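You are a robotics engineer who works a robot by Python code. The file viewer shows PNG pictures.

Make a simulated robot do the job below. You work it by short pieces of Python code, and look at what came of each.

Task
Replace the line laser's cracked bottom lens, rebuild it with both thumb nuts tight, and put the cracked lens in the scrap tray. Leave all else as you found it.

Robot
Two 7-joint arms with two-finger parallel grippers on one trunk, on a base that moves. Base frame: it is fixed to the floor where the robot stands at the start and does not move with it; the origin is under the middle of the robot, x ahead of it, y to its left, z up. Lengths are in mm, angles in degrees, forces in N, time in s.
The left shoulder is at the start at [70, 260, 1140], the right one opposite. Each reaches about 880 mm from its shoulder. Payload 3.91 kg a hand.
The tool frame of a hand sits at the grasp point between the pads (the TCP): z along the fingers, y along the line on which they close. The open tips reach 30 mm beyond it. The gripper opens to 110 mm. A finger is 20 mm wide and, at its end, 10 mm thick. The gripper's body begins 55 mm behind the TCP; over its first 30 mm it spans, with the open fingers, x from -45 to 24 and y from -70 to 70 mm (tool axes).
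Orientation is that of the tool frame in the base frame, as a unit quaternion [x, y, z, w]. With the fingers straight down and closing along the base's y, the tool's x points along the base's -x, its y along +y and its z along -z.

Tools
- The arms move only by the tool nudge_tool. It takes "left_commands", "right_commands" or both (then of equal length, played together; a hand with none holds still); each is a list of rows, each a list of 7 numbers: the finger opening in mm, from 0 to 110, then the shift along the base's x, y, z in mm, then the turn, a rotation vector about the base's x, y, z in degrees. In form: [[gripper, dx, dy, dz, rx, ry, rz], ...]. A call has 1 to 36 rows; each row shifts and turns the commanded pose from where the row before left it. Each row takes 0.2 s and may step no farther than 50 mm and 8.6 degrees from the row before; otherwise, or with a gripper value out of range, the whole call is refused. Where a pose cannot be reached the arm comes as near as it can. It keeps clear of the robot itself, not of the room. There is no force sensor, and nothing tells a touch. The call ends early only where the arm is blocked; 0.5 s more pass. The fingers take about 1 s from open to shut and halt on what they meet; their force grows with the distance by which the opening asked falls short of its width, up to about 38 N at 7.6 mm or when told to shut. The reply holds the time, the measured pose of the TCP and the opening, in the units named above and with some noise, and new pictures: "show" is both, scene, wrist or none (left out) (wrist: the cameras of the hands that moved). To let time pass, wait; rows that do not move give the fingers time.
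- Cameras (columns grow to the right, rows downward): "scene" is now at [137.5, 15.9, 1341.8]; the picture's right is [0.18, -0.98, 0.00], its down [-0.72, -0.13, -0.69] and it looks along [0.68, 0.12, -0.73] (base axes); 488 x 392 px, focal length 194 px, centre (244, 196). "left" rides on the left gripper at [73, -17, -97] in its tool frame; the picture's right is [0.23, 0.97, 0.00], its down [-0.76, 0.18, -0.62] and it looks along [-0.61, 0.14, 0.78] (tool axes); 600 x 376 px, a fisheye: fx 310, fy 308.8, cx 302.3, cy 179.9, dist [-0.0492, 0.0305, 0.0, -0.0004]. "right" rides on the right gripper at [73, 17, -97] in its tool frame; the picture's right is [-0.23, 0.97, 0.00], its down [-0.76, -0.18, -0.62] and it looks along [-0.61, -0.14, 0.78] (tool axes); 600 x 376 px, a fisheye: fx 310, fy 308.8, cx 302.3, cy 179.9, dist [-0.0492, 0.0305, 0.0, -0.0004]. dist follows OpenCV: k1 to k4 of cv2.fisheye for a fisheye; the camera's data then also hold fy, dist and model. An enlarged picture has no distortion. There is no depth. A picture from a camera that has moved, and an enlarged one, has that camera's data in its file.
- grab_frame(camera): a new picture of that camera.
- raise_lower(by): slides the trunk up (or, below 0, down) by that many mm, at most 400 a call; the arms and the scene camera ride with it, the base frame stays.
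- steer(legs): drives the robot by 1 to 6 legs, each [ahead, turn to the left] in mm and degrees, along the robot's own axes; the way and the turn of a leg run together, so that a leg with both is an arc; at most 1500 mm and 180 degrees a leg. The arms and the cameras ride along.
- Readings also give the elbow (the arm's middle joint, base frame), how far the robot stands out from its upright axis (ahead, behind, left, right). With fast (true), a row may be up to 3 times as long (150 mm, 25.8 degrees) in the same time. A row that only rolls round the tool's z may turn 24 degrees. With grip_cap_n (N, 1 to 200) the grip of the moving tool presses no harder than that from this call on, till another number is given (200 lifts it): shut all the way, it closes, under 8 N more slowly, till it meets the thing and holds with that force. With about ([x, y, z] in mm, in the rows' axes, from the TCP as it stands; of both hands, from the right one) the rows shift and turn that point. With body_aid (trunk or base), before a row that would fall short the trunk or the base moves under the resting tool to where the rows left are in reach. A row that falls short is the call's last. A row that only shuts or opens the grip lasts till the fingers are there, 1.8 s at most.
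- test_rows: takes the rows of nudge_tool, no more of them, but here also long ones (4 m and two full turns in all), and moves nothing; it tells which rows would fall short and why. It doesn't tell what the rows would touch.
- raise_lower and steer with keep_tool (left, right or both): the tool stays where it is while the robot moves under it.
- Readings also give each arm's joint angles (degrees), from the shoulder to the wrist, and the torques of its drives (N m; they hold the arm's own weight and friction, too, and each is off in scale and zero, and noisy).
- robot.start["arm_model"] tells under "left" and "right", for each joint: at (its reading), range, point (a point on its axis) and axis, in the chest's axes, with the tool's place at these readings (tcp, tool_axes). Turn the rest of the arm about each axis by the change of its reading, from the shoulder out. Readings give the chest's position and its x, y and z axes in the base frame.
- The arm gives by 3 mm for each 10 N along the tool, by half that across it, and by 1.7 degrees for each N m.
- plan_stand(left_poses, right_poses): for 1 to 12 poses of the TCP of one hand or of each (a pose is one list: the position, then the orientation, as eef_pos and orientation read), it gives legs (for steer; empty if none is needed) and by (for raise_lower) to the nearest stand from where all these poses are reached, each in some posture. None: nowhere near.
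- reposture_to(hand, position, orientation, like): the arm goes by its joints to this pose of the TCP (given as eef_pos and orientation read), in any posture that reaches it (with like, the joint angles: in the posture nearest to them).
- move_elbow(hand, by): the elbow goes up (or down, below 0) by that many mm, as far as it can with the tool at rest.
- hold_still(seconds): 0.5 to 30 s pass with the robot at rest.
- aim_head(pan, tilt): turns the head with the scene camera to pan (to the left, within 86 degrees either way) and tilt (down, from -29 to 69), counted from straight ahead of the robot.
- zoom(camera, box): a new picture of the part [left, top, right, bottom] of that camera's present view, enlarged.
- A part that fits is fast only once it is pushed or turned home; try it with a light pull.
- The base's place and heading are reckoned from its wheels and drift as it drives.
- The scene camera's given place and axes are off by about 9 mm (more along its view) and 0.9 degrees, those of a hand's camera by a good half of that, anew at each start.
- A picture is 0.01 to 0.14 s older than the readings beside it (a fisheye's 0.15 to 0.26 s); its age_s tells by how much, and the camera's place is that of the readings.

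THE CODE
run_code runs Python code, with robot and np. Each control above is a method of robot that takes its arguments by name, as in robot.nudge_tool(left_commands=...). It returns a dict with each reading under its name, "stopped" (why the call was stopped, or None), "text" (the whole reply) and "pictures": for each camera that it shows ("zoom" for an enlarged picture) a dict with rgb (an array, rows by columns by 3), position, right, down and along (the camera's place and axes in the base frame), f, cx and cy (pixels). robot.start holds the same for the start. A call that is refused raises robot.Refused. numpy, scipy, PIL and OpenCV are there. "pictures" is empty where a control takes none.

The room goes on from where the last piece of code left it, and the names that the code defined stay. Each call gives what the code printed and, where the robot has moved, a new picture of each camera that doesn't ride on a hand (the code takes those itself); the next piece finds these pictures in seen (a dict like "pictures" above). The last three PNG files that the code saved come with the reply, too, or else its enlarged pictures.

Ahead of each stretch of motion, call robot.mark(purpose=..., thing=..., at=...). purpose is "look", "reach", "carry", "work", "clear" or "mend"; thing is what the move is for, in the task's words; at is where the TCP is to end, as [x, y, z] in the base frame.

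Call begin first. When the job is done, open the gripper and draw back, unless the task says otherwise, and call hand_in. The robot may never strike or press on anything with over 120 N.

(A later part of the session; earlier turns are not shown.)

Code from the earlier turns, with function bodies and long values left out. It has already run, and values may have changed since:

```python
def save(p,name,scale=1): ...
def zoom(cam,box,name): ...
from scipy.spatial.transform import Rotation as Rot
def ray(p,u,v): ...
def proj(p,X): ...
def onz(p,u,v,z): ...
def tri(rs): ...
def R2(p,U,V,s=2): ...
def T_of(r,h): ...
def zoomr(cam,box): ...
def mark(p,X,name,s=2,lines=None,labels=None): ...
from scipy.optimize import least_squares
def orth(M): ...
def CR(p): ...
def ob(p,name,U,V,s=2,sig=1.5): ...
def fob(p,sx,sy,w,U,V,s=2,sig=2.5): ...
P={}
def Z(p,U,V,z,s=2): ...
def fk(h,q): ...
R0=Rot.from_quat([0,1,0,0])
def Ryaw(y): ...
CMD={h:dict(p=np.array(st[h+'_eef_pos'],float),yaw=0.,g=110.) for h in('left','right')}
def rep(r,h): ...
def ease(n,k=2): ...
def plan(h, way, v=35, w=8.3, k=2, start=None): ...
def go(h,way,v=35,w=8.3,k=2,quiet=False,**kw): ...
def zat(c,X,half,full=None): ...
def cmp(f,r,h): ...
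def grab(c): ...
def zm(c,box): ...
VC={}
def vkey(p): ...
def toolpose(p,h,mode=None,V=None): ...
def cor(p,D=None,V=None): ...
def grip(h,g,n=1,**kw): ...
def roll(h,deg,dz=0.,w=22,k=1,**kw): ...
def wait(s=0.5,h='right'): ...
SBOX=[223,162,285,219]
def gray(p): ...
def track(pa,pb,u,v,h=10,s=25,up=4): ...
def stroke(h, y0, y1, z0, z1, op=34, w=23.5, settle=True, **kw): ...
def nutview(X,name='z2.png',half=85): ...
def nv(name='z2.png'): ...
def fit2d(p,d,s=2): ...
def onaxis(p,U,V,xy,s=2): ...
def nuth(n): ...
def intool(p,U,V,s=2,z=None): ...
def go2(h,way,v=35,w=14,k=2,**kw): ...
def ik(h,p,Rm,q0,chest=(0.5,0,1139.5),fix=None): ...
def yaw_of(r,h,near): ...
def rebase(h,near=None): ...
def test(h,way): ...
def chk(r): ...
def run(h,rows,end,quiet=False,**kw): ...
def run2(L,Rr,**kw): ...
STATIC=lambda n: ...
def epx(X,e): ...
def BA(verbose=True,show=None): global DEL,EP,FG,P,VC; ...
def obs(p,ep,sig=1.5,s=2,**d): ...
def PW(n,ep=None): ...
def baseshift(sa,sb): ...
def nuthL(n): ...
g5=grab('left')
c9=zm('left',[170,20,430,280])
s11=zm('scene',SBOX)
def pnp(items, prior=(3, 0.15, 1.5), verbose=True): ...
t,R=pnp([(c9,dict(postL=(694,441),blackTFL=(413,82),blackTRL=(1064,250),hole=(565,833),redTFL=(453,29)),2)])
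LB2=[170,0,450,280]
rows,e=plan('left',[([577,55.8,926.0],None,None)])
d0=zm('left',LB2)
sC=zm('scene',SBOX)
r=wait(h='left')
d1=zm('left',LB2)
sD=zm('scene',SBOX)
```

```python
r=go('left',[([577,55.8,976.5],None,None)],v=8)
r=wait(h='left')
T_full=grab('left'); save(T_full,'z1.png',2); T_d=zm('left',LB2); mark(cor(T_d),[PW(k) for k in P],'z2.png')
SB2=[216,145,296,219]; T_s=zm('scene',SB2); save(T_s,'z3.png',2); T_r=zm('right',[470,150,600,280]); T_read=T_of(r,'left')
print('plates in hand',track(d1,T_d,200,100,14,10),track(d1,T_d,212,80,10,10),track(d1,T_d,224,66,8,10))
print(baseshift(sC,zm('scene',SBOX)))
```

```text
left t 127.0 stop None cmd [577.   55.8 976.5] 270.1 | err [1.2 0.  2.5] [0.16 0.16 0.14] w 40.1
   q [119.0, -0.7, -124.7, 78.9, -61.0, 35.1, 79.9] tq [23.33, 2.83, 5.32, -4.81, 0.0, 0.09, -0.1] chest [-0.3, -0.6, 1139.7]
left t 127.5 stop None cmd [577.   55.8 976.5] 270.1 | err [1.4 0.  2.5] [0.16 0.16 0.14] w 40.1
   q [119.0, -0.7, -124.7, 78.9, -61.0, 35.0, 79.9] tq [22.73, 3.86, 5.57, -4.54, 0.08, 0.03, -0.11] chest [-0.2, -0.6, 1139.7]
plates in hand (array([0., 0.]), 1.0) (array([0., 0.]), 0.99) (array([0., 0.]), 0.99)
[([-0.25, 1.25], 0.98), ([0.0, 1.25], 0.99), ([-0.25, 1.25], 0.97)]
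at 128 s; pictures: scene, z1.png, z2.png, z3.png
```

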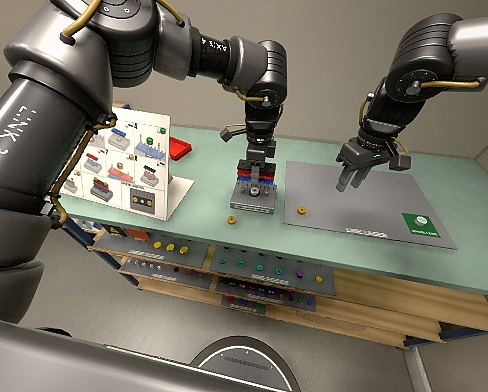

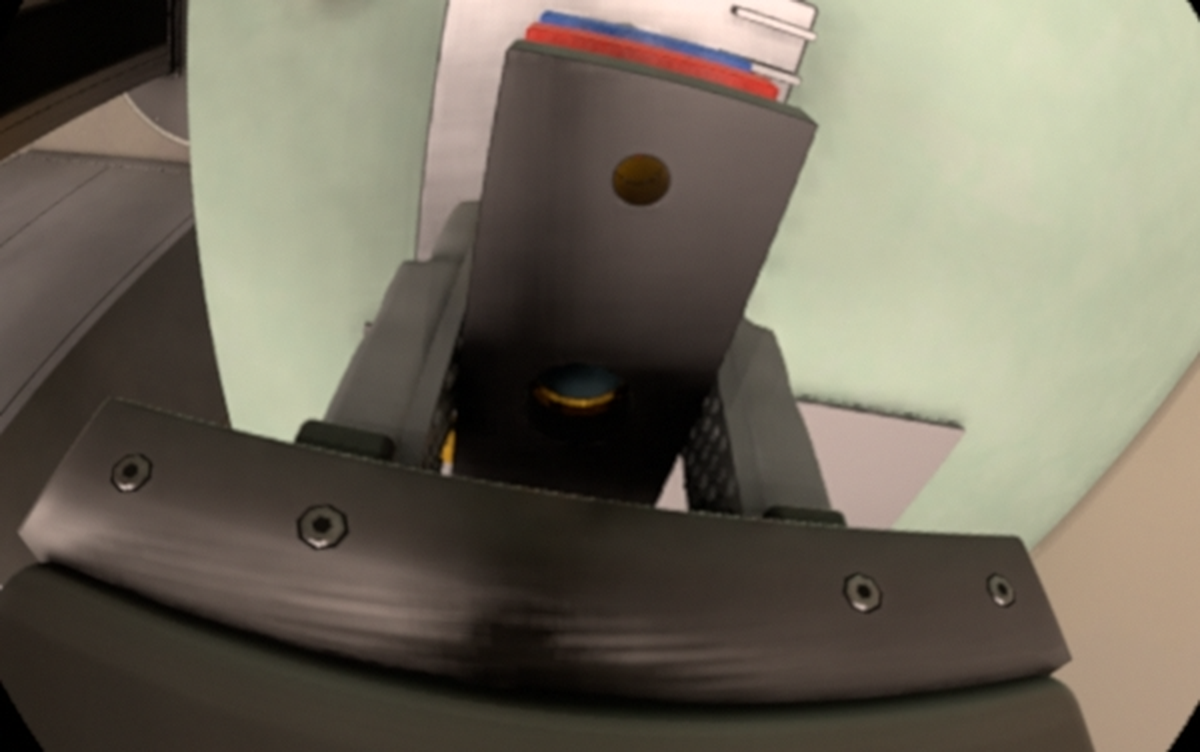

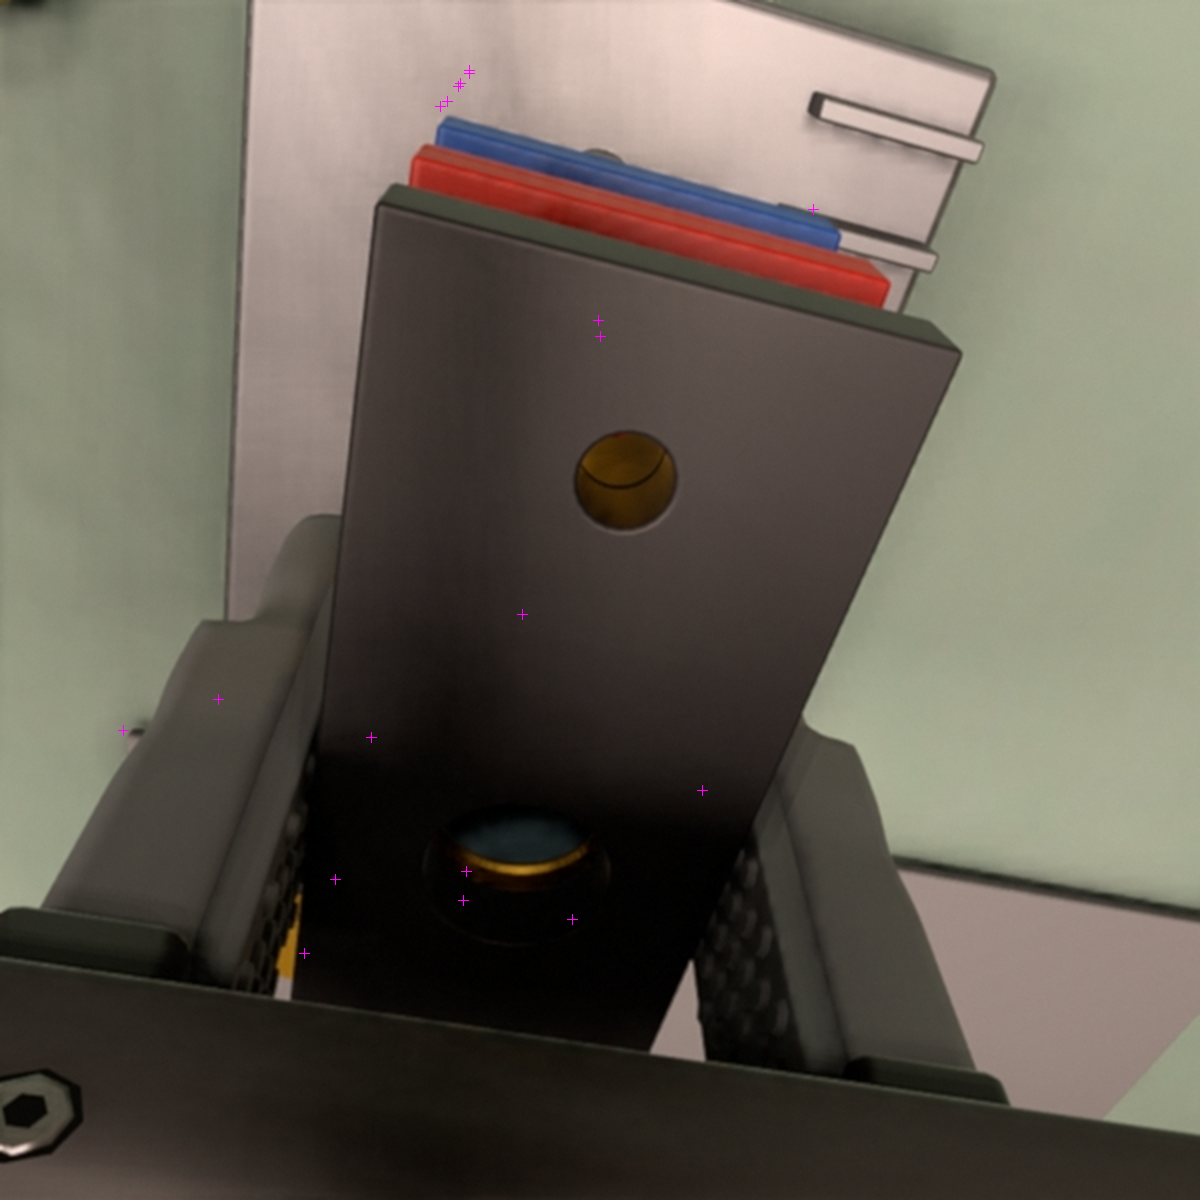

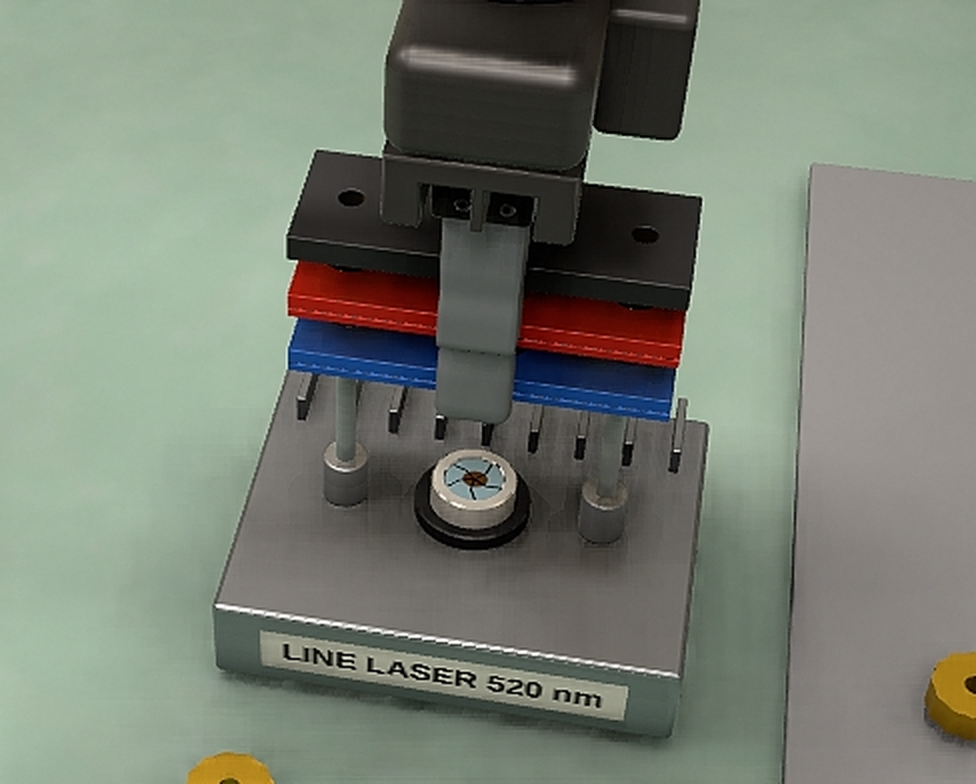

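```python
A=plan('left',[([577,55.8,1003],None,None),([560,75,1012],None,None),([435,215,1012],None,None)],v=[9,14,20],k=3)
B=plan('right',[([570,20,1012],None,None),([576.5,55.5,1001],None,36)],v=[30,16])
nb=len(A[0])-6
B=([[36,0,0,0,0,0,0]]*nb+B[0],B[1]); print(len(A[0]),len(B[0]))
robot.mark(purpose='carry',thing='plate stack',at=[435,215,1012])
r=run('left',*A)
robot.mark(purpose='reach',thing='cracked lens',at=[576.5,55.5,918])
r=go('right',[([570,20,1012],None,None),([576.5,55.5,1001],None,36)],v=[35,18])
r=wait()
h1=grab('right'); cmp(h1,r,'right'); k1=zm('right',[170,0,430,230]); mark(cor(k1),[PW(k) for k in ('postL','postR','baseTFL','baseTFR','baseTRR')],'z2.png')
d2=zm('left',LB2); print('plates in hand',track(d1,d2,200,110,8,10),track(d1,d2,214,82,6,10),track(d1,d2,226,68,6,10))
s12=zm('scene',SBOX); save(s12,'z3.png',2)
sst=zat('scene',[435,215,1005],42); save(sst,'z1.png',2)
```

```text
18 24
left t 131.6 stop None cmd [ 435.  215. 1012.] 270.1 | err [0.2 0.3 2.7] [0.16 0.16 0.14] w 40.1
   q [131.8, 29.7, -120.3, 124.7, -63.6, 25.2, 91.5] tq [16.61, -3.09, 6.31, -3.9, 0.03, 0.1, -0.07] chest [-0.3, -0.5, 1139.3]
right t 134.3 stop None cmd [ 576.5   55.5 1001. ] -330.0 | err [-0.6  0.5  0.5] [ 0.08  0.14 -0.09] w 36.6
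   q [116.4, -17.8, -121.1, 55.5, -71.2, 42.7, 133.5] tq [15.3, 7.19, 5.85, -3.97, 0.34, -0.14, -0.06] chest [0.6, 0.3, 1140.7]
right t 134.8 stop None cmd [ 576.5   55.5 1001. ] -330.0 | err [-0.6  0.6  0.5] [ 0.08  0.14 -0.09] w 36.6
   q [116.4, -17.8, -121.0, 55.6, -71.2, 42.6, 133.6] tq [15.37, 7.32, 6.17, -2.84, 0.21, -0.07, -0.24] chest [0.6, 0.2, 1140.7]
pic-read world [-0.01  0.87 -0.01] tool [-0.42  0.76  0.01] rot [-0.1  -0.05  0.06]
plates in hand (array([9.75, 2.5 ]), 0.69) (array([-0.5,  5.5]), 0.75) (array([-0.25, -9.  ]), 0.67)
at 135 s; pictures: scene, z2.png, z3.png, z1.png
```

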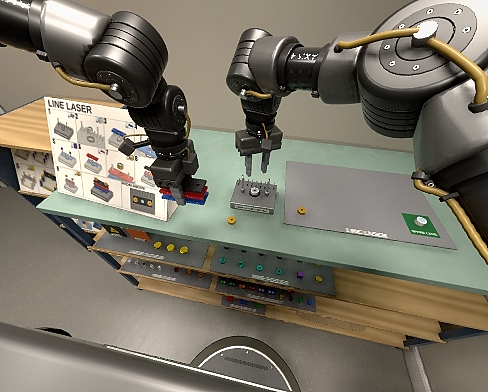

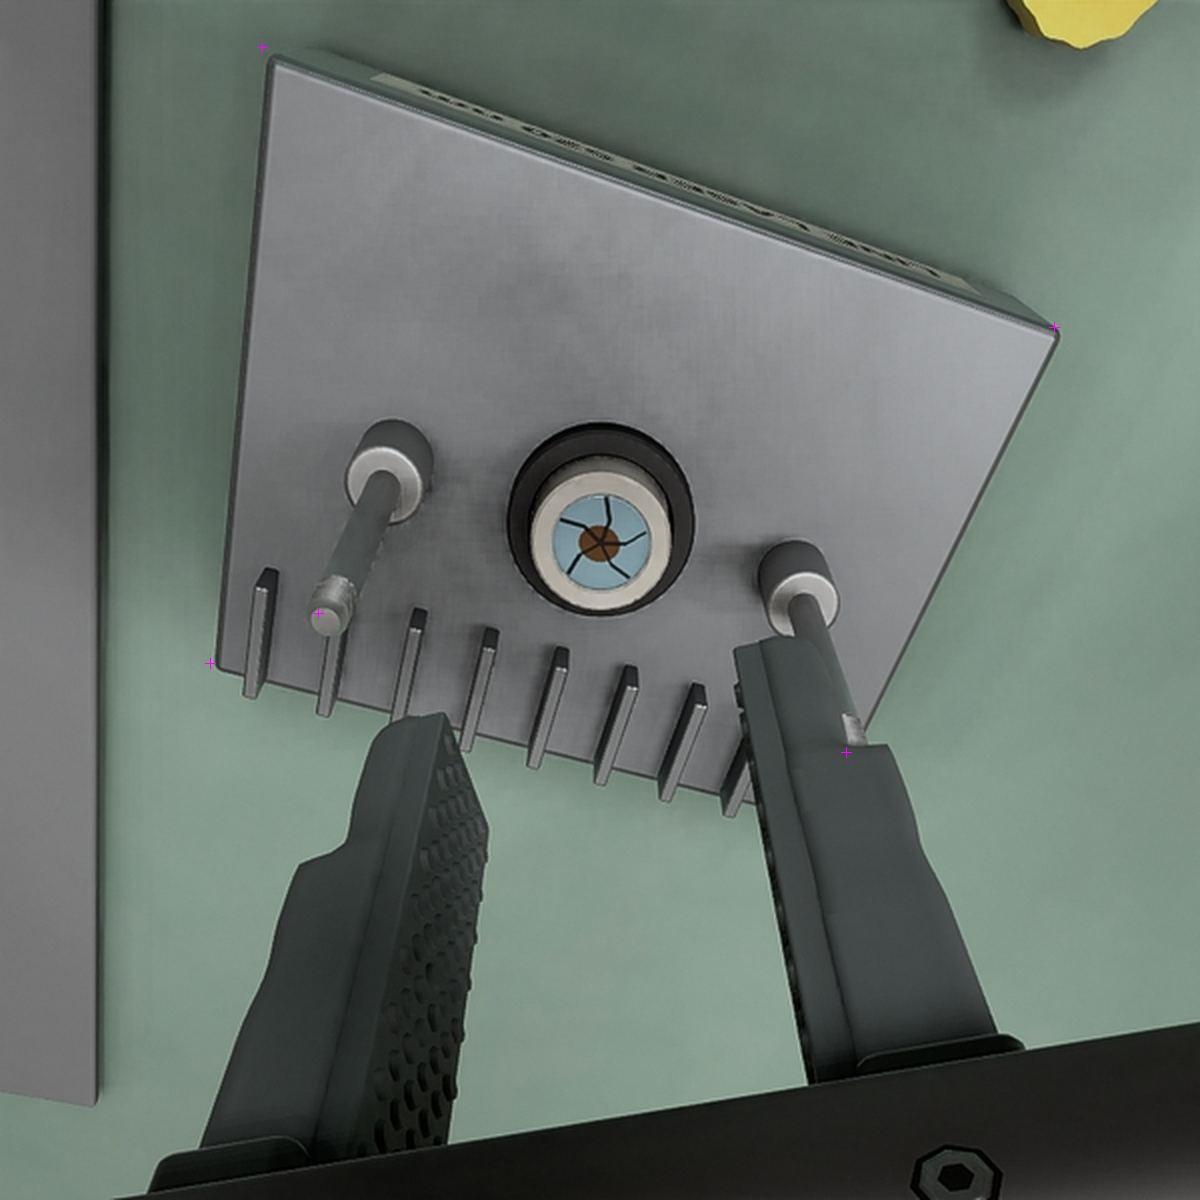

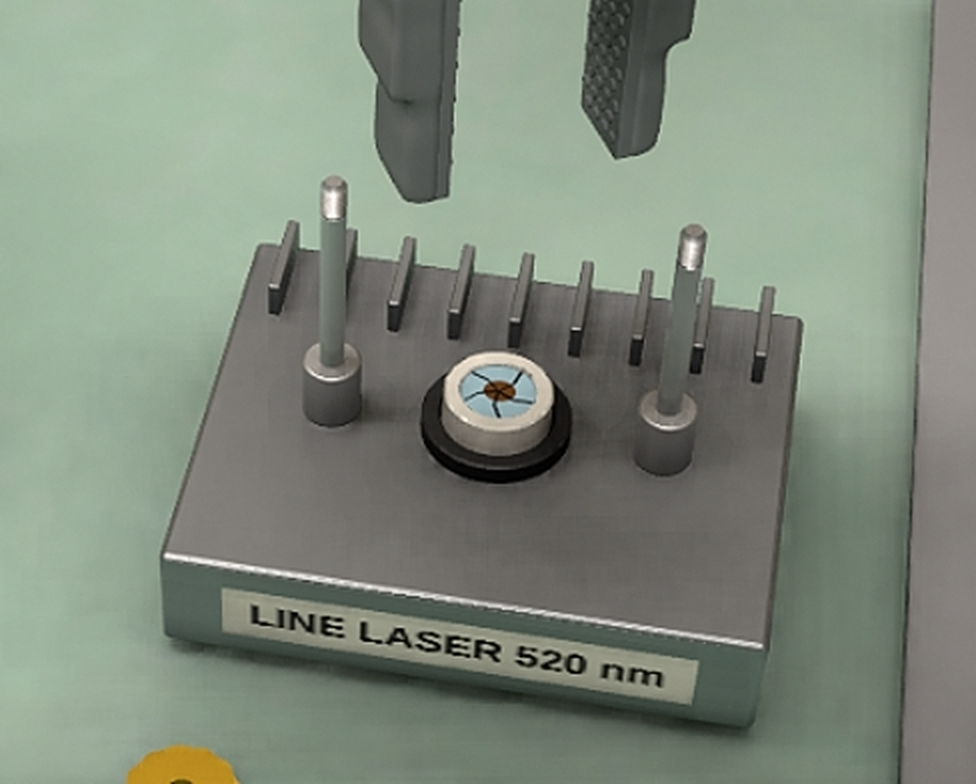

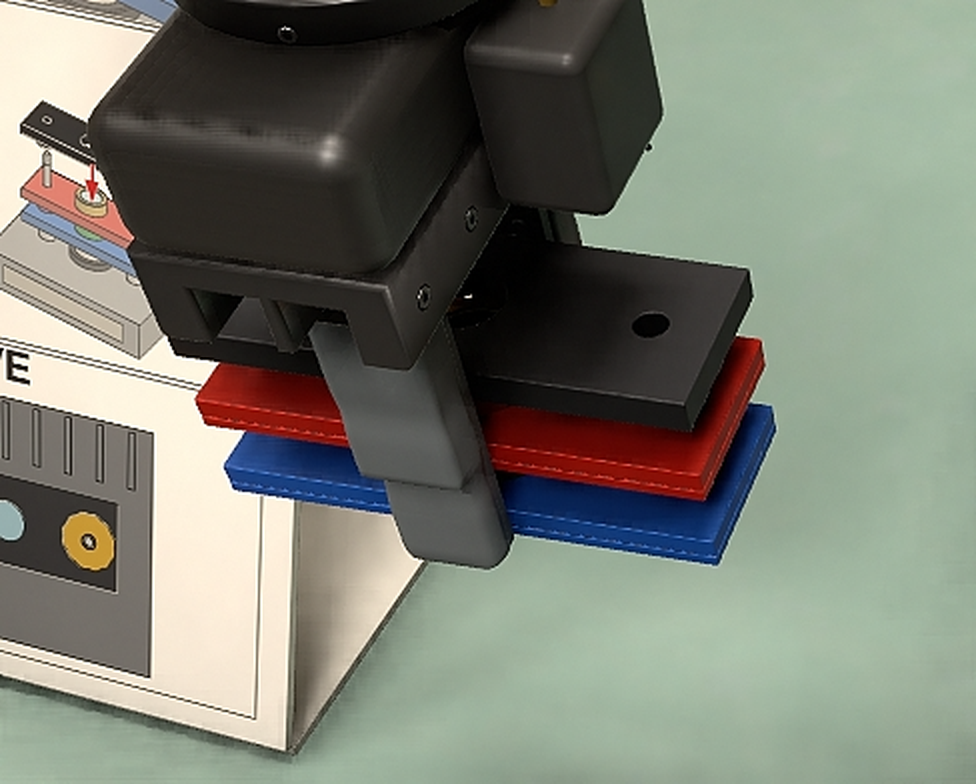

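```python
obs(k1,2,lens=(600.5,542),postR=(326,621),baseTFR=(269,53),baseTFL=(1062,334),baseTRR=(214,669),bossR=(384,485),bossL=(801,603))
obs(s12,2,lens=(498,390),postL=(334,181),postR=(693,231),bossL=(332,361),bossR=(667,409),baseTFL=(161,553),baseTFR=(766,646),baseTRR=(803,318))
fob(k1,1,-1,36.6,444,711);fob(k1,-1,-1,36.6,490,833);fob(k1,1,1,36.6,733,648)
BA(show=['postL','postR','lens','bossL','bossR','baseTFL','baseTFR','baseTRR'])
t,R=toolpose(k1,'right'); print('lens',PW('lens'),'rel',PW('lens')-t)
zl=PW('lens')[2]
print('lens dia',np.linalg.norm(Z(k1,530,542,zl)-Z(k1,671,542,zl)),'ring dia',np.linalg.norm(Z(k1,506,522,886)-Z(k1,695,522,886)))
save(h1,'z1.png',2); save(d2,'z2.png',1.5)
k2=zat('right',[435,215,1005],60,h1); save(k2,'z3.png',2)
```

```text
cost 77.3 {'scene': array([ 2.52,  2.09, -3.19, -0.31,  0.16, -0.79]), 'left': array([ 5.14,  1.39,  8.5 , -0.15, -0.43,  0.19]), 'right': array([ 0.09,  0.73, -7.02, -0.72,  0.23,  0.46])} [ 9.74  0.76 30.01] {0: array([0., 0., 0.]), 1: array([-0.14, -0.67,  0.29]), 2: array([ 0.12, -0.2 ,  0.39])}
left [ 351.5  160.8 1086.1] fit-pic [ 0.24  0.9  -0.26] fit-read [-0.45 -0.13  1.07] rot [ 0.04 -0.03  0.01]
right [ 358.9 -145.7 1025.8] fit-pic [ 0.44 -0.22  1.03] fit-read [ 0.67  0.06 -0.31] rot [ 0.03 -0.03  0.01]
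right [ 575.6   14.6 1035.7] fit-pic [ 0.36 -2.37  0.39] fit-read [-1.45 -1.14 -0.03] rot [-0.03  0.    0.87]
right [ 577.1   18.1 1009.7] fit-pic [-0.13  0.34  0.81] fit-read [ 0.34 -0.18  0.46] rot [-0.02  0.01  0.14]
right [576.3  17.2 979.1] fit-pic [ 0.08 -0.7   1.18] fit-read [-0.27  0.81 -0.43] rot [ 0.1  -0.04 -0.19]
left [ 576.9   95.  1024.6] fit-pic [0.49 0.51 0.4 ] fit-read [ 0.13 -0.37  0.05] rot [-0.04 -0.02  0.09]
right [ 575.5   75.2 1008.8] fit-pic [ 0.23 -0.32 -0.53] fit-read [-0.82  1.15  0.41] rot [-0.02  0.01  0.02]
right [ 545.  -188.6 1014.7] fit-pic [-0.21 -0.06  0.64] fit-read [-0.07  0.76 -0.9 ] rot [-0.01  0.02 -0.06]
left [577.8  96.2 977.6] fit-pic [ 0.26 -0.87 -0.89] fit-read [ 0.28 -0.91 -0.17] rot [ 0.   -0.   -0.01]
left [576.8  56.4 999.5] fit-pic [-0.89  0.64 -0.55] fit-read [0.65 0.89 0.41] rot [ 0.02  0.   -0.08]
right [ 545.5 -188.8 1015. ] fit-pic [-0.02 -0.42  0.77] fit-read [ 0.13  0.39 -0.75] rot [-0. -0. -0.]
right [ 575.6   56.2 1000.9] fit-pic [-0.31 -1.64 -0.56] fit-read [-0.33  0.09 -0.59] rot [-0.    0.    0.01]
{'postL': [577.1, 96.3, 954.1], 'postR': [576.4, 16.5, 954.2], 'lens': [576.5, 56.4, 896.7], 'bossL': [576.8, 96.0, 898.3], 'bossR': [576.7, 16.6, 897.9], 'baseTFL': [523.2, 125.6, 883.0], 'baseTFR': [522.0, -12.2, 882.8], 'baseTRR': [630.2, -13.2, 882.5]}
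[(('scene', 'blueTFL'), array([0.4, 2. ])), (('right', 'baseTFL'), array([0., 2.])), (('left', 'blackTRL'), array([2.5, 0.6])), (('left', (-1.0, 1.0, 44.3)), array([ 0.7, -2.3])), (('left', (-1.0, 1.0, 34.9)), array([ 1.3, -5.1]))]
lens [576.61  56.16 896.66] rel [   1.05   -0.03 -104.25]
lens dia 25.972049490097312 ring dia 36.19853540363994
at 135 s; pictures: z1.png, z2.png, z3.png
```

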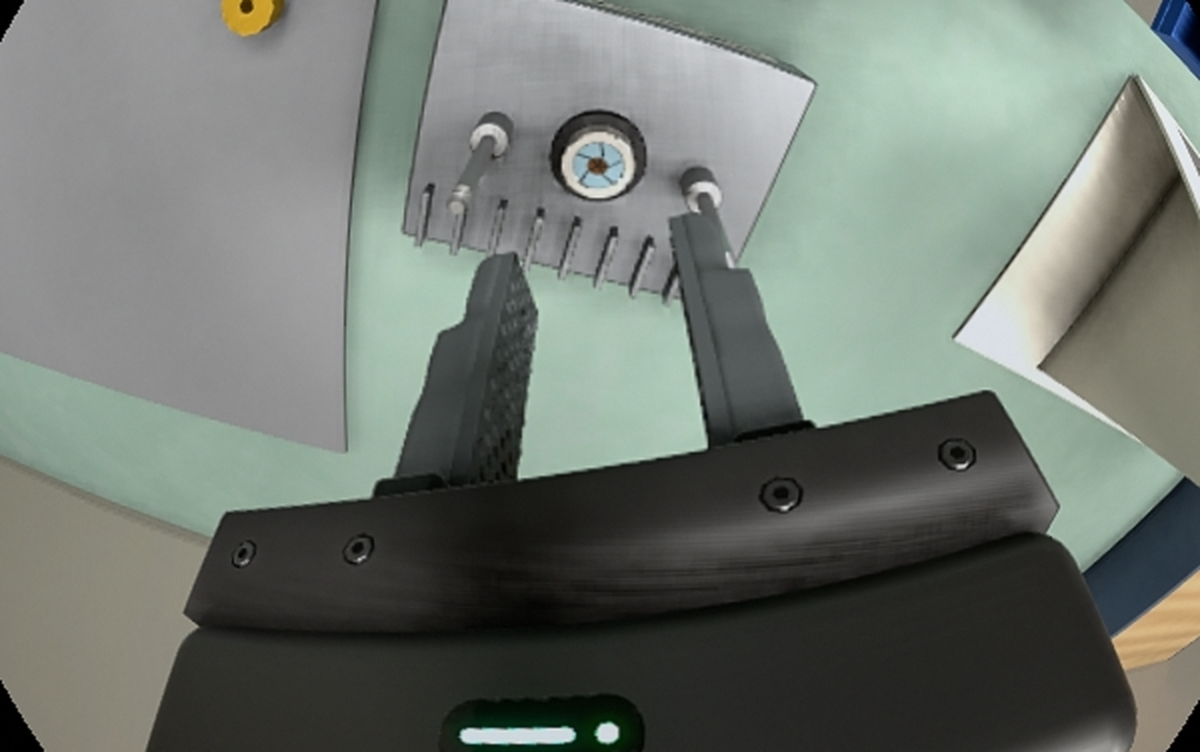

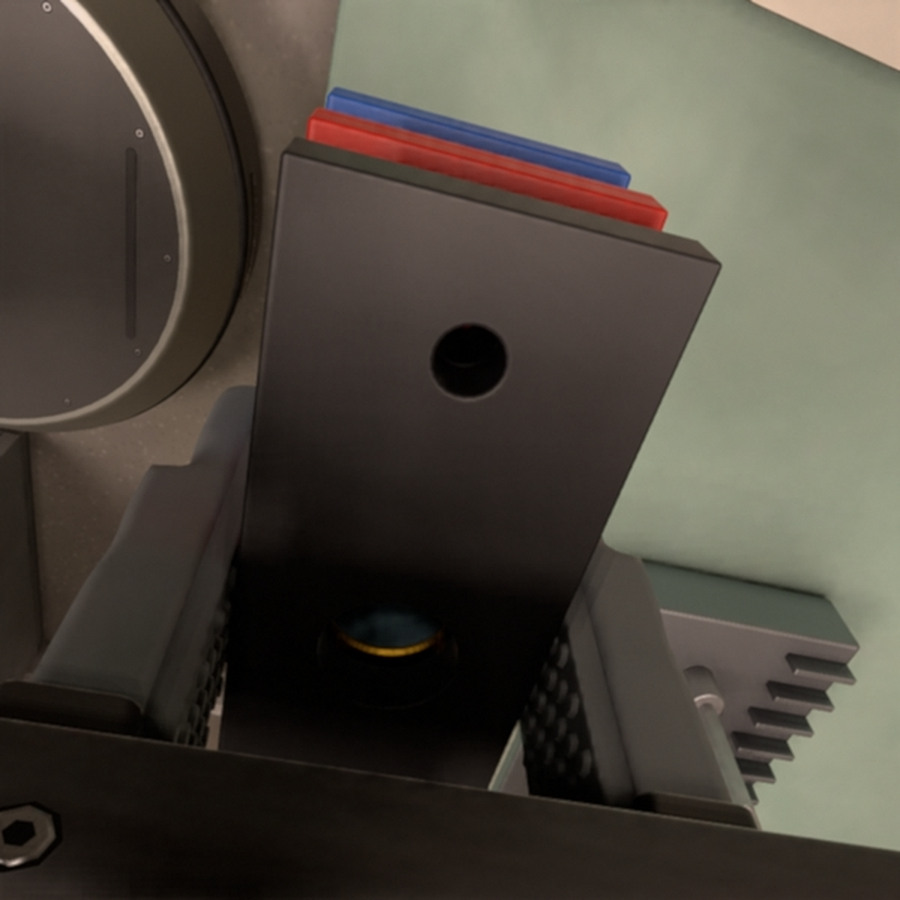

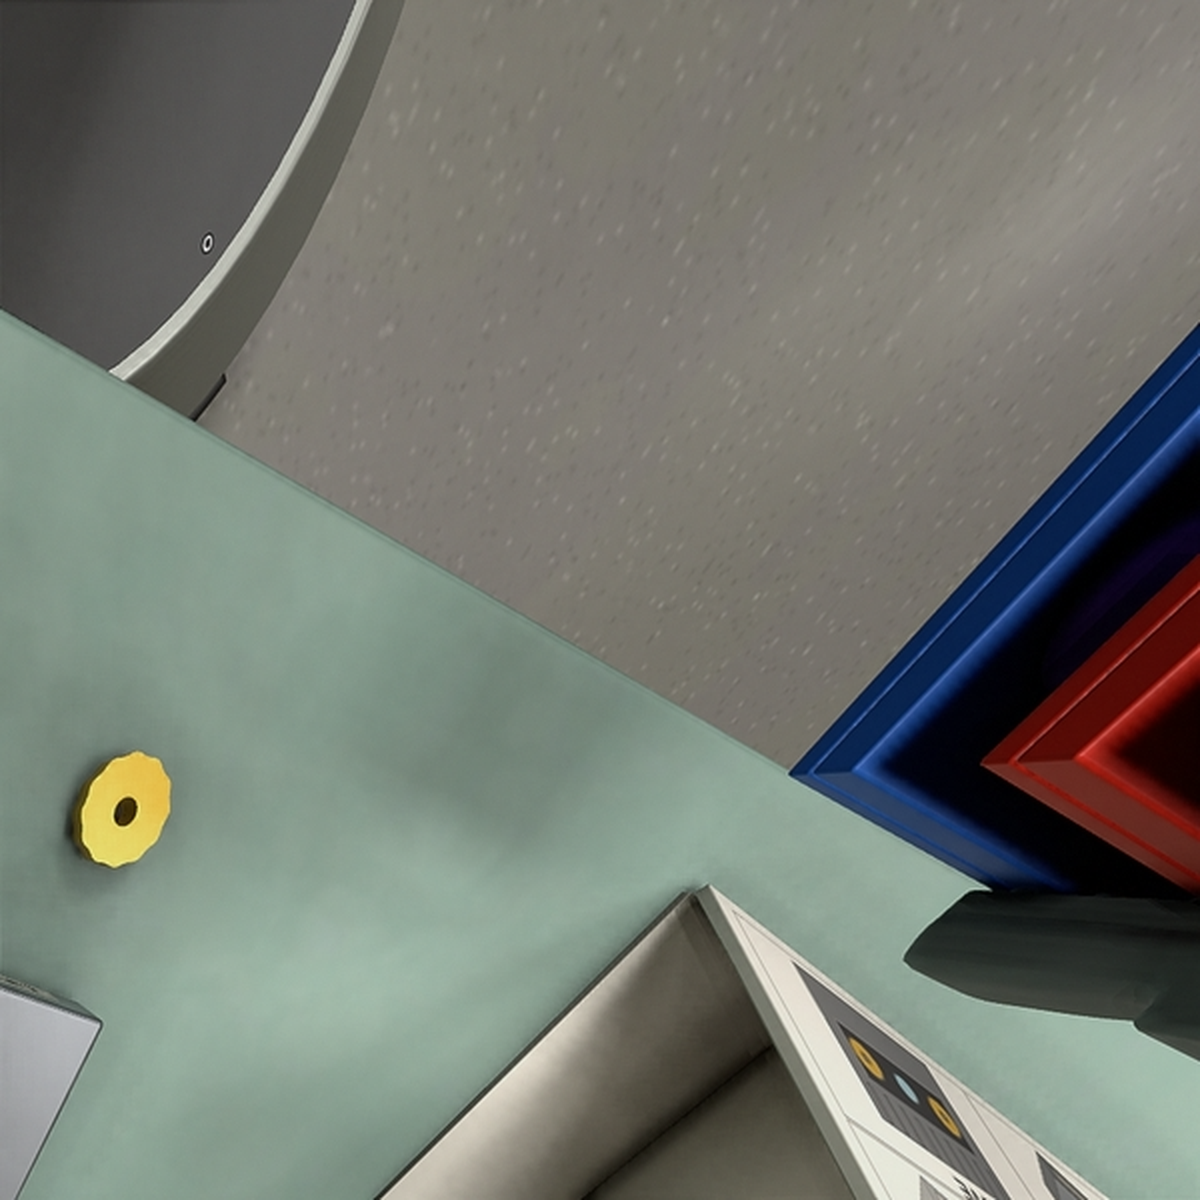

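```python
r=go('right',[([577.2,55.4,917.8],None,36)],v=20)
r=wait()
RB=[170,0,430,230]
k3=zm('right',RB); mark(cor(k3),[PW(k) for k in ('postL','postR','baseTFL','baseTFR','baseTRR','lens','bossL','bossR')],'z2.png')
s13=zm('scene',SBOX); save(s13,'z3.png',2); print(baseshift(s12,s13))
```

```text
right t 136.5 stop None cmd [577.2  55.4 917.8] -330.0 | err [-1.   1.3  3.3] [ 0.08  0.14 -0.09] w 36.6
   q [108.2, -17.1, -122.1, 58.1, -66.0, 34.3, 137.6] tq [15.7, 5.92, 7.1, -2.46, 0.35, -0.12, -0.04] chest [-0.1, 0.1, 1140.8]
right t 137.0 stop None cmd [577.2  55.4 917.8] -330.0 | err [-1.2  1.3  3.4] [ 0.08  0.14 -0.09] w 36.6
   q [108.3, -17.0, -122.1, 58.2, -66.0, 34.3, 137.6] tq [15.83, 5.44, 6.68, -2.41, 0.19, 0.03, -0.11] chest [-0.1, 0.2, 1140.8]
[([0.0, -1.0], 0.98), ([-0.25, -1.0], 0.99), ([0.0, -1.0], 0.99)]
at 137 s; pictures: scene, z2.png, z3.png
```

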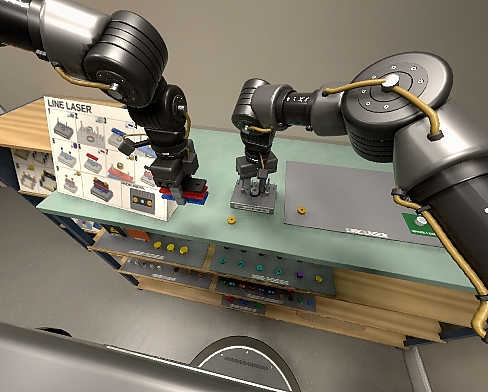

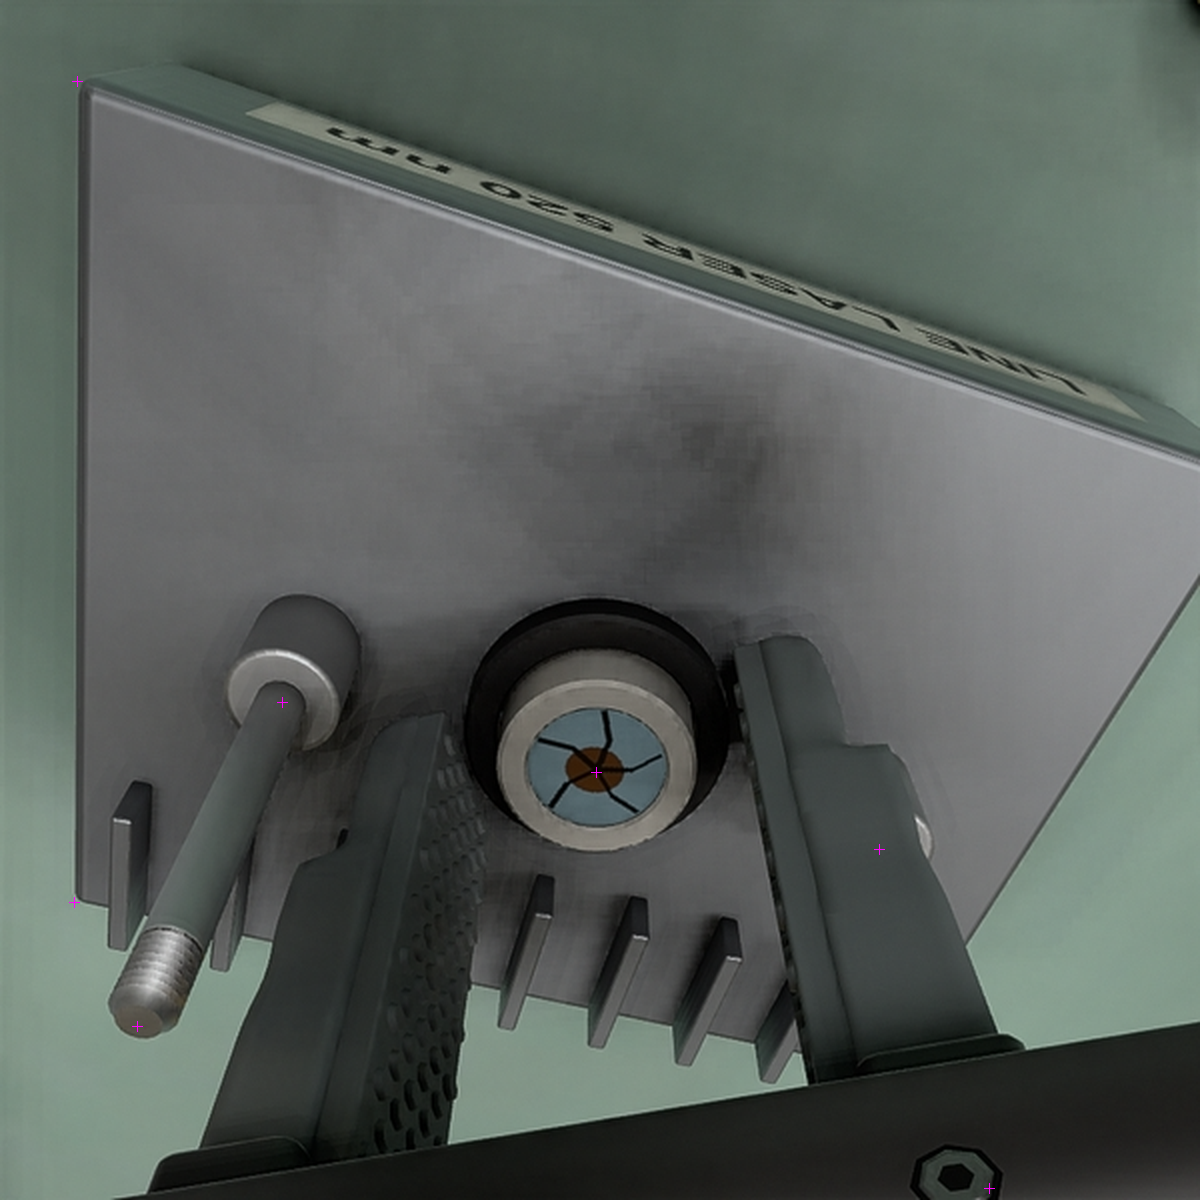

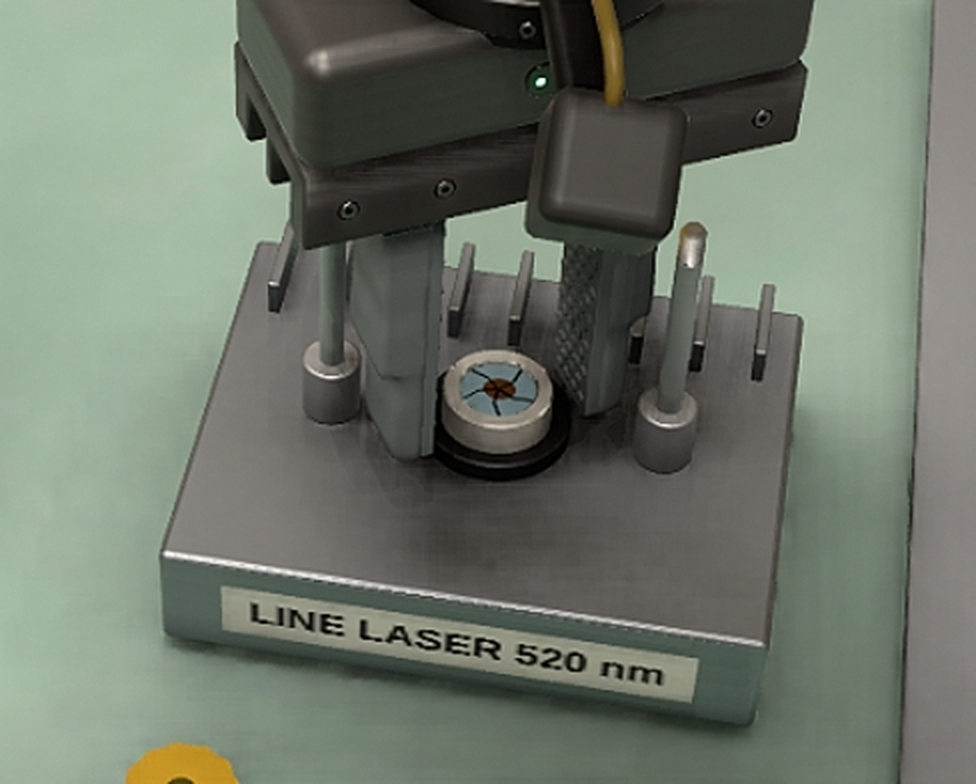

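```python
t,R=pnp([(k3,dict(lens=(596.5,767),postR=(140,1021),bossR=(284,700),baseTFR=(80,80),baseTRR=(76,901)),2)])
print('lens rel',PW('lens')-t,R.T@(PW('lens')-t))
# ring: near rim bottom/top in the scene picture
c=PW('lens')
for nm,(U,V) in dict(ringbottom=(495,482),ringtop=(496,470),lensmeet=(497,455),lenstop=(498,430)).items():
    o,d=ray(cor(s12),U/2,V/2)
    rad=18 if 'ring' in nm else 13
    ks=np.linspace(400,800,8001); X=o+ks[:,None]*d; i=np.argmax(np.hypot(X[:,0]-c[0],X[:,1]-c[1])<rad); print(nm,X[i])
```

```text
corr [ 0.24 -0.06  0.49 -0.01  0.02 -0.08] res [ 0.3  0.9  0.3 -0.2 -0.2 -0.2 -0.4 -0.   0.1 -0.4] tcp [576.21  57.02 920.82] yaw [29.93  0.05  0.01]
lens rel [  0.4   -0.86 -24.15] [ 0.07 -0.96 24.15]
ringbottom [558.84  53.53 884.05]
ringtop [558.82  53.5  888.2 ]
lensmeet [563.82  54.01 887.99]
lenstop [563.77  54.21 896.46]
at 137 s; pictures: none, as the robot has not moved
```

```python
rows,e=plan('right',[([577.6,54.6,915.7],None,None)],v=4); e['g']=0
r=run('right',rows+[[0]*7],e,grip_cap_n=15)
r=wait()
k4=zm('right',RB); save(k4,'z1.png',2); SEAT=dict(cmd=CMD['right']['p'].copy(),read=T_of(r,'right')[0])
PARK=np.array([612.,-135,892.5])
robot.mark(purpose='carry',thing='cracked lens',at=PARK.tolist())
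r=go('right',[([577.6,54.6,930],None,None)],v=6)
r=wait()
k5=zm('right',RB); save(k5,'z2.png',2); s14=zm('scene',SBOX); save(s14,'z3.png',2); print(baseshift(s12,s14))
```

```text
right t 137.6 stop None cmd [577.6  54.6 915.7] -330.0 | err [-1.3  0.5  3.8] [ 0.08  0.14 -0.09] w 35.8
   q [108.0, -17.0, -122.1, 58.1, -66.0, 34.1, 137.5] tq [15.21, 5.33, 6.67, -2.72, 0.38, -0.1, -0.13] chest [-0.2, 0.2, 1140.8]
right t 138.1 stop None cmd [577.6  54.6 915.7] -330.0 | err [-1.3  0.5  3.8] [ 0.08  0.14 -0.09] w 35.8
   q [108.0, -17.0, -122.1, 58.1, -66.0, 34.1, 137.5] tq [15.74, 4.68, 6.59, -2.0, 0.28, 0.07, -0.15] chest [-0.1, 0.2, 1140.8]
right t 139.9 stop None cmd [577.6  54.6 930. ] -330.0 | err [1.  1.8 0.7] [ 0.39 -0.13 -0.09] w 4.2
   q [109.3, -16.7, -121.4, 58.2, -66.7, 34.7, 137.2] tq [15.07, 4.97, 7.02, -2.21, 0.28, -0.07, -0.25] chest [-0.2, -0.0, 1140.8]
right t 140.4 stop None cmd [577.6  54.6 930. ] -330.0 | err [1.3 1.9 0.4] [ 0.39 -0.13 -0.09] w 0.1
   q [109.2, -16.8, -121.5, 58.1, -66.7, 34.8, 137.1] tq [15.42, 5.69, 6.62, -2.53, 0.32, -0.11, -0.14] chest [-0.2, -0.0, 1140.8]
[([0.0, -1.0], 0.99), ([-0.5, -1.0], 0.99), ([-0.25, -1.0], 0.99)]
at 140 s; pictures: scene, z1.png, z2.png, z3.png
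```

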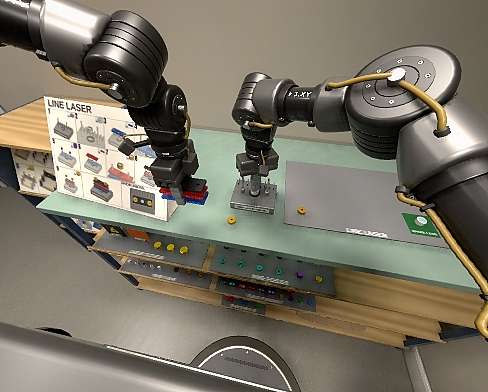

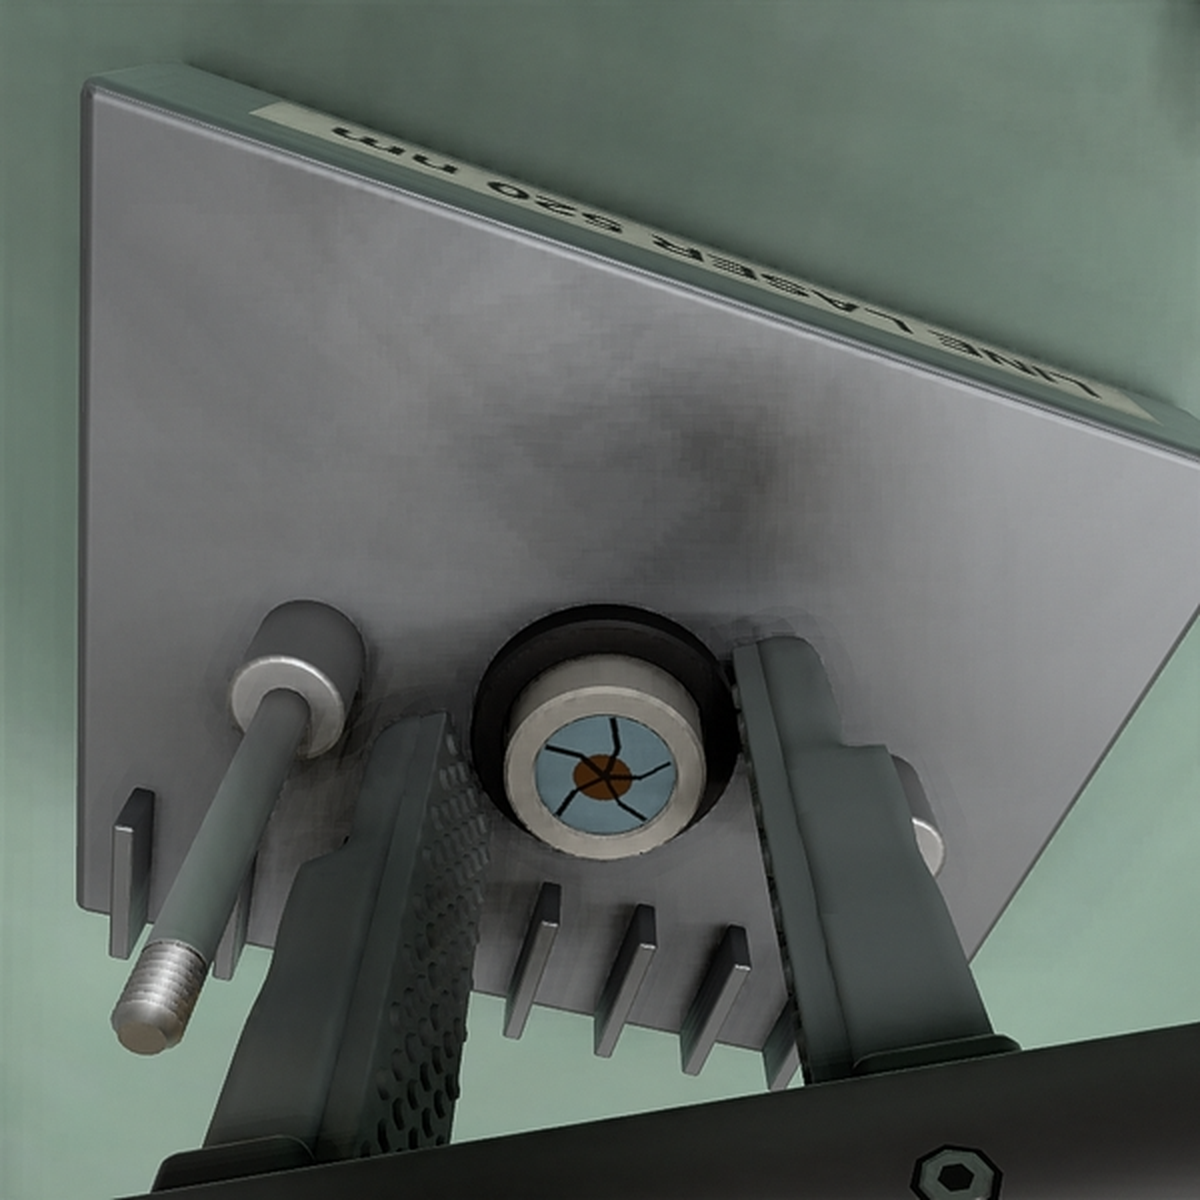

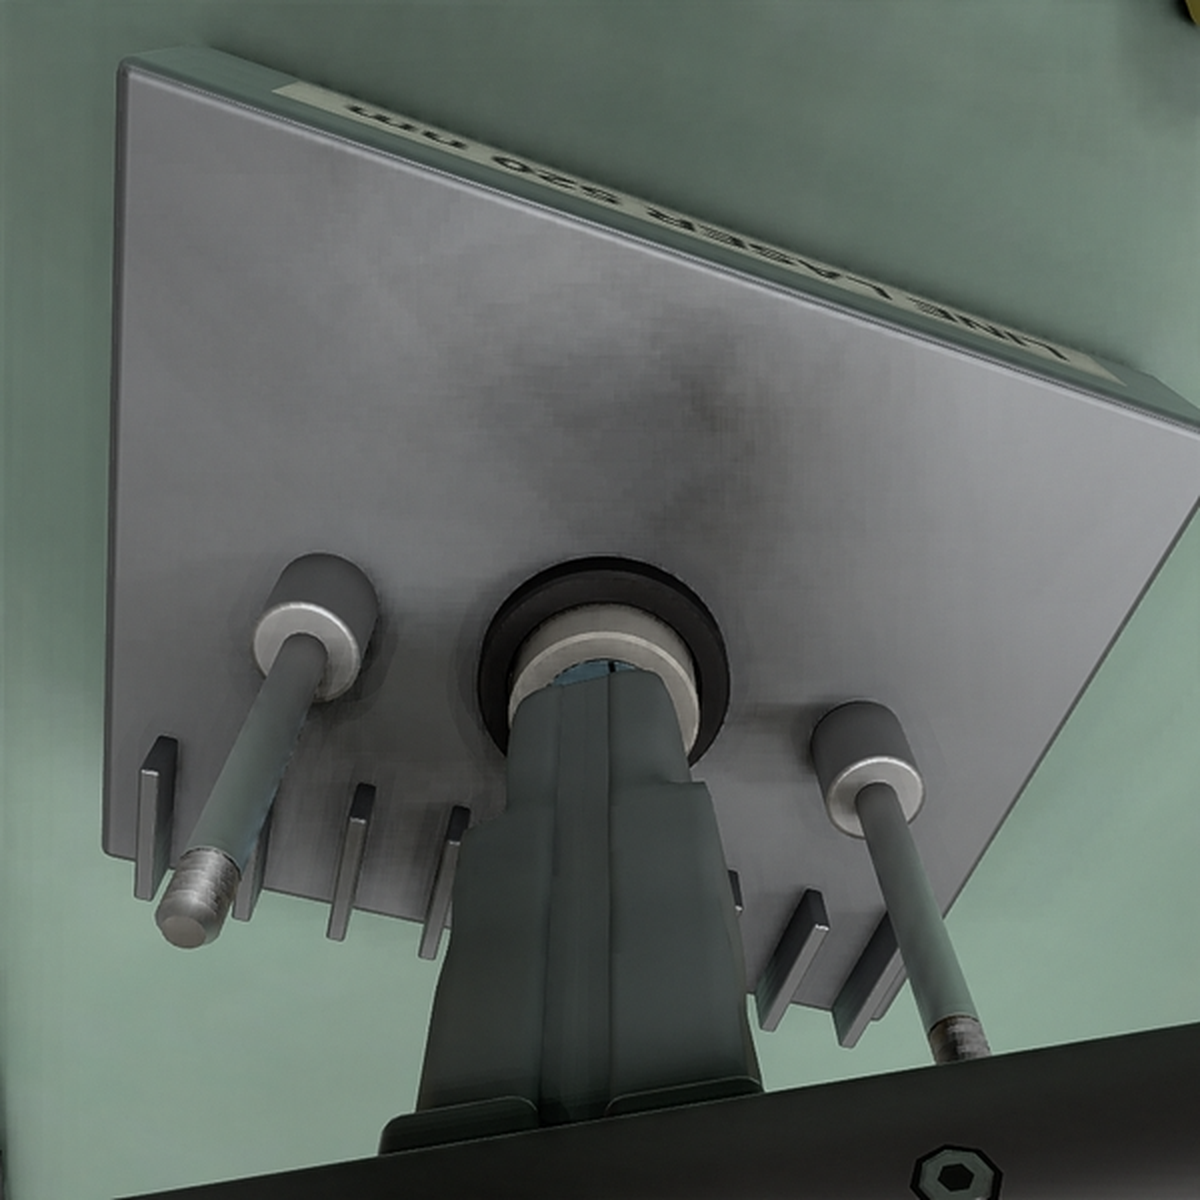

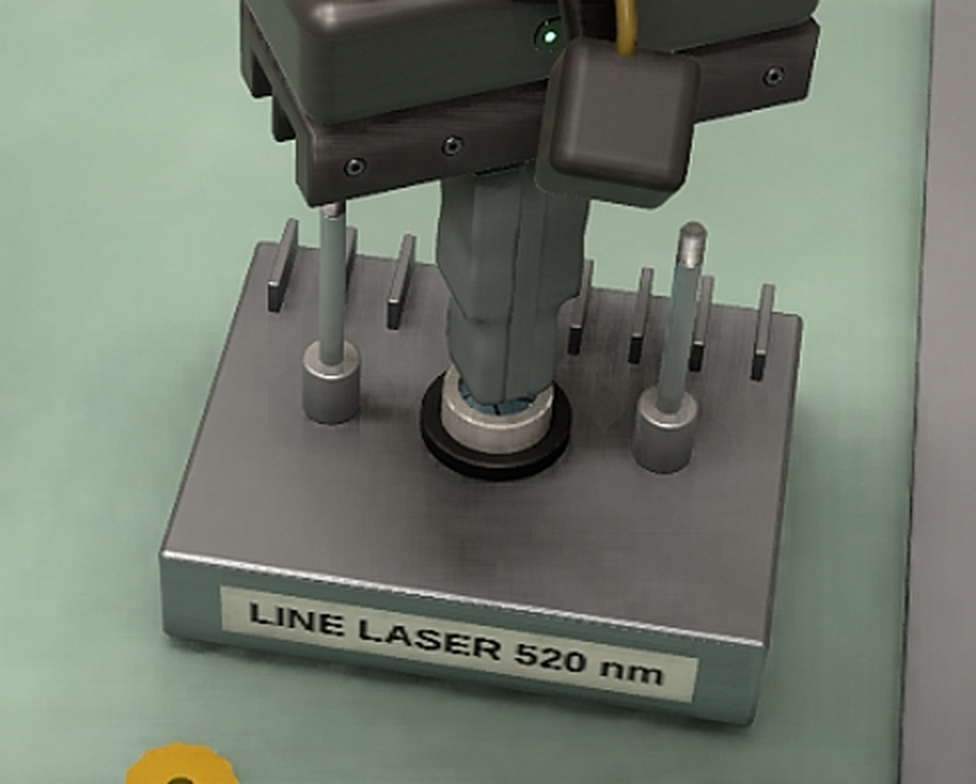

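```python
def oncyl(p,U,V,c,rad,V_=None,s=2):
    o,d=ray(cor(p,None,V_),(U+.5)/s-.5,(V+.5)/s-.5); ks=np.arange(50,900,.02); X=o+ks[:,None]*d
    i=np.argmax(np.hypot(X[:,0]-c[0],X[:,1]-c[1])<rad); return X[i]
def pnpV(items,prior=(3,.15,1.5)):
    p0=items[0][0]; t,R=pnp(items,prior); t0,R0_=toolpose(p0,p0['cam'],None,{})
    VC[vkey(p0)]=np.r_[t-t0,Rot.from_matrix(R@R0_.T).as_rotvec(degrees=True)]; return t,R
t,R=pnpV([(k4,dict(lens=(605,774),postR=(141,1037),bossR=(287,708),baseTFR=(82,78),baseTRR=(77,909)),2)])
c=PW('lens'); print('lens in tool',R.T@(c-t))
for nm,(U,V),rad in (('ringbottom',(607,603),18.1),('ringtop',(607,619),18.1),('meet',(606,654),13),('lenstop',(606,685),13)): print(nm,oncyl(k4,U,V,c,rad))
k6=zm('right',[255,100,350,195]); save(k6,'z1.png',2)
sx=zm('scene',[240,180,270,204]); save(sx,'z2.png',2)
lx=zat('left',c,40); save(lx,'z3.png',2)
```

```text
corr [ 0.12  0.45  0.29 -0.04  0.05 -0.05] res [-0.1  1.2  0.4 -0.1  0.2 -0.7 -0.7  0.   0.1 -0.5] tcp [576.8   56.18 918.46] yaw [29.91  0.09 -0.09]
lens in tool [ 0.13  0.08 21.79]
ringbottom [559.16  51.39 884.72]
ringtop [559.16  51.37 889.42]
meet [564.09  52.69 888.53]
lenstop [564.1   52.66 896.79]
at 140 s; pictures: z1.png, z2.png, z3.png
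```

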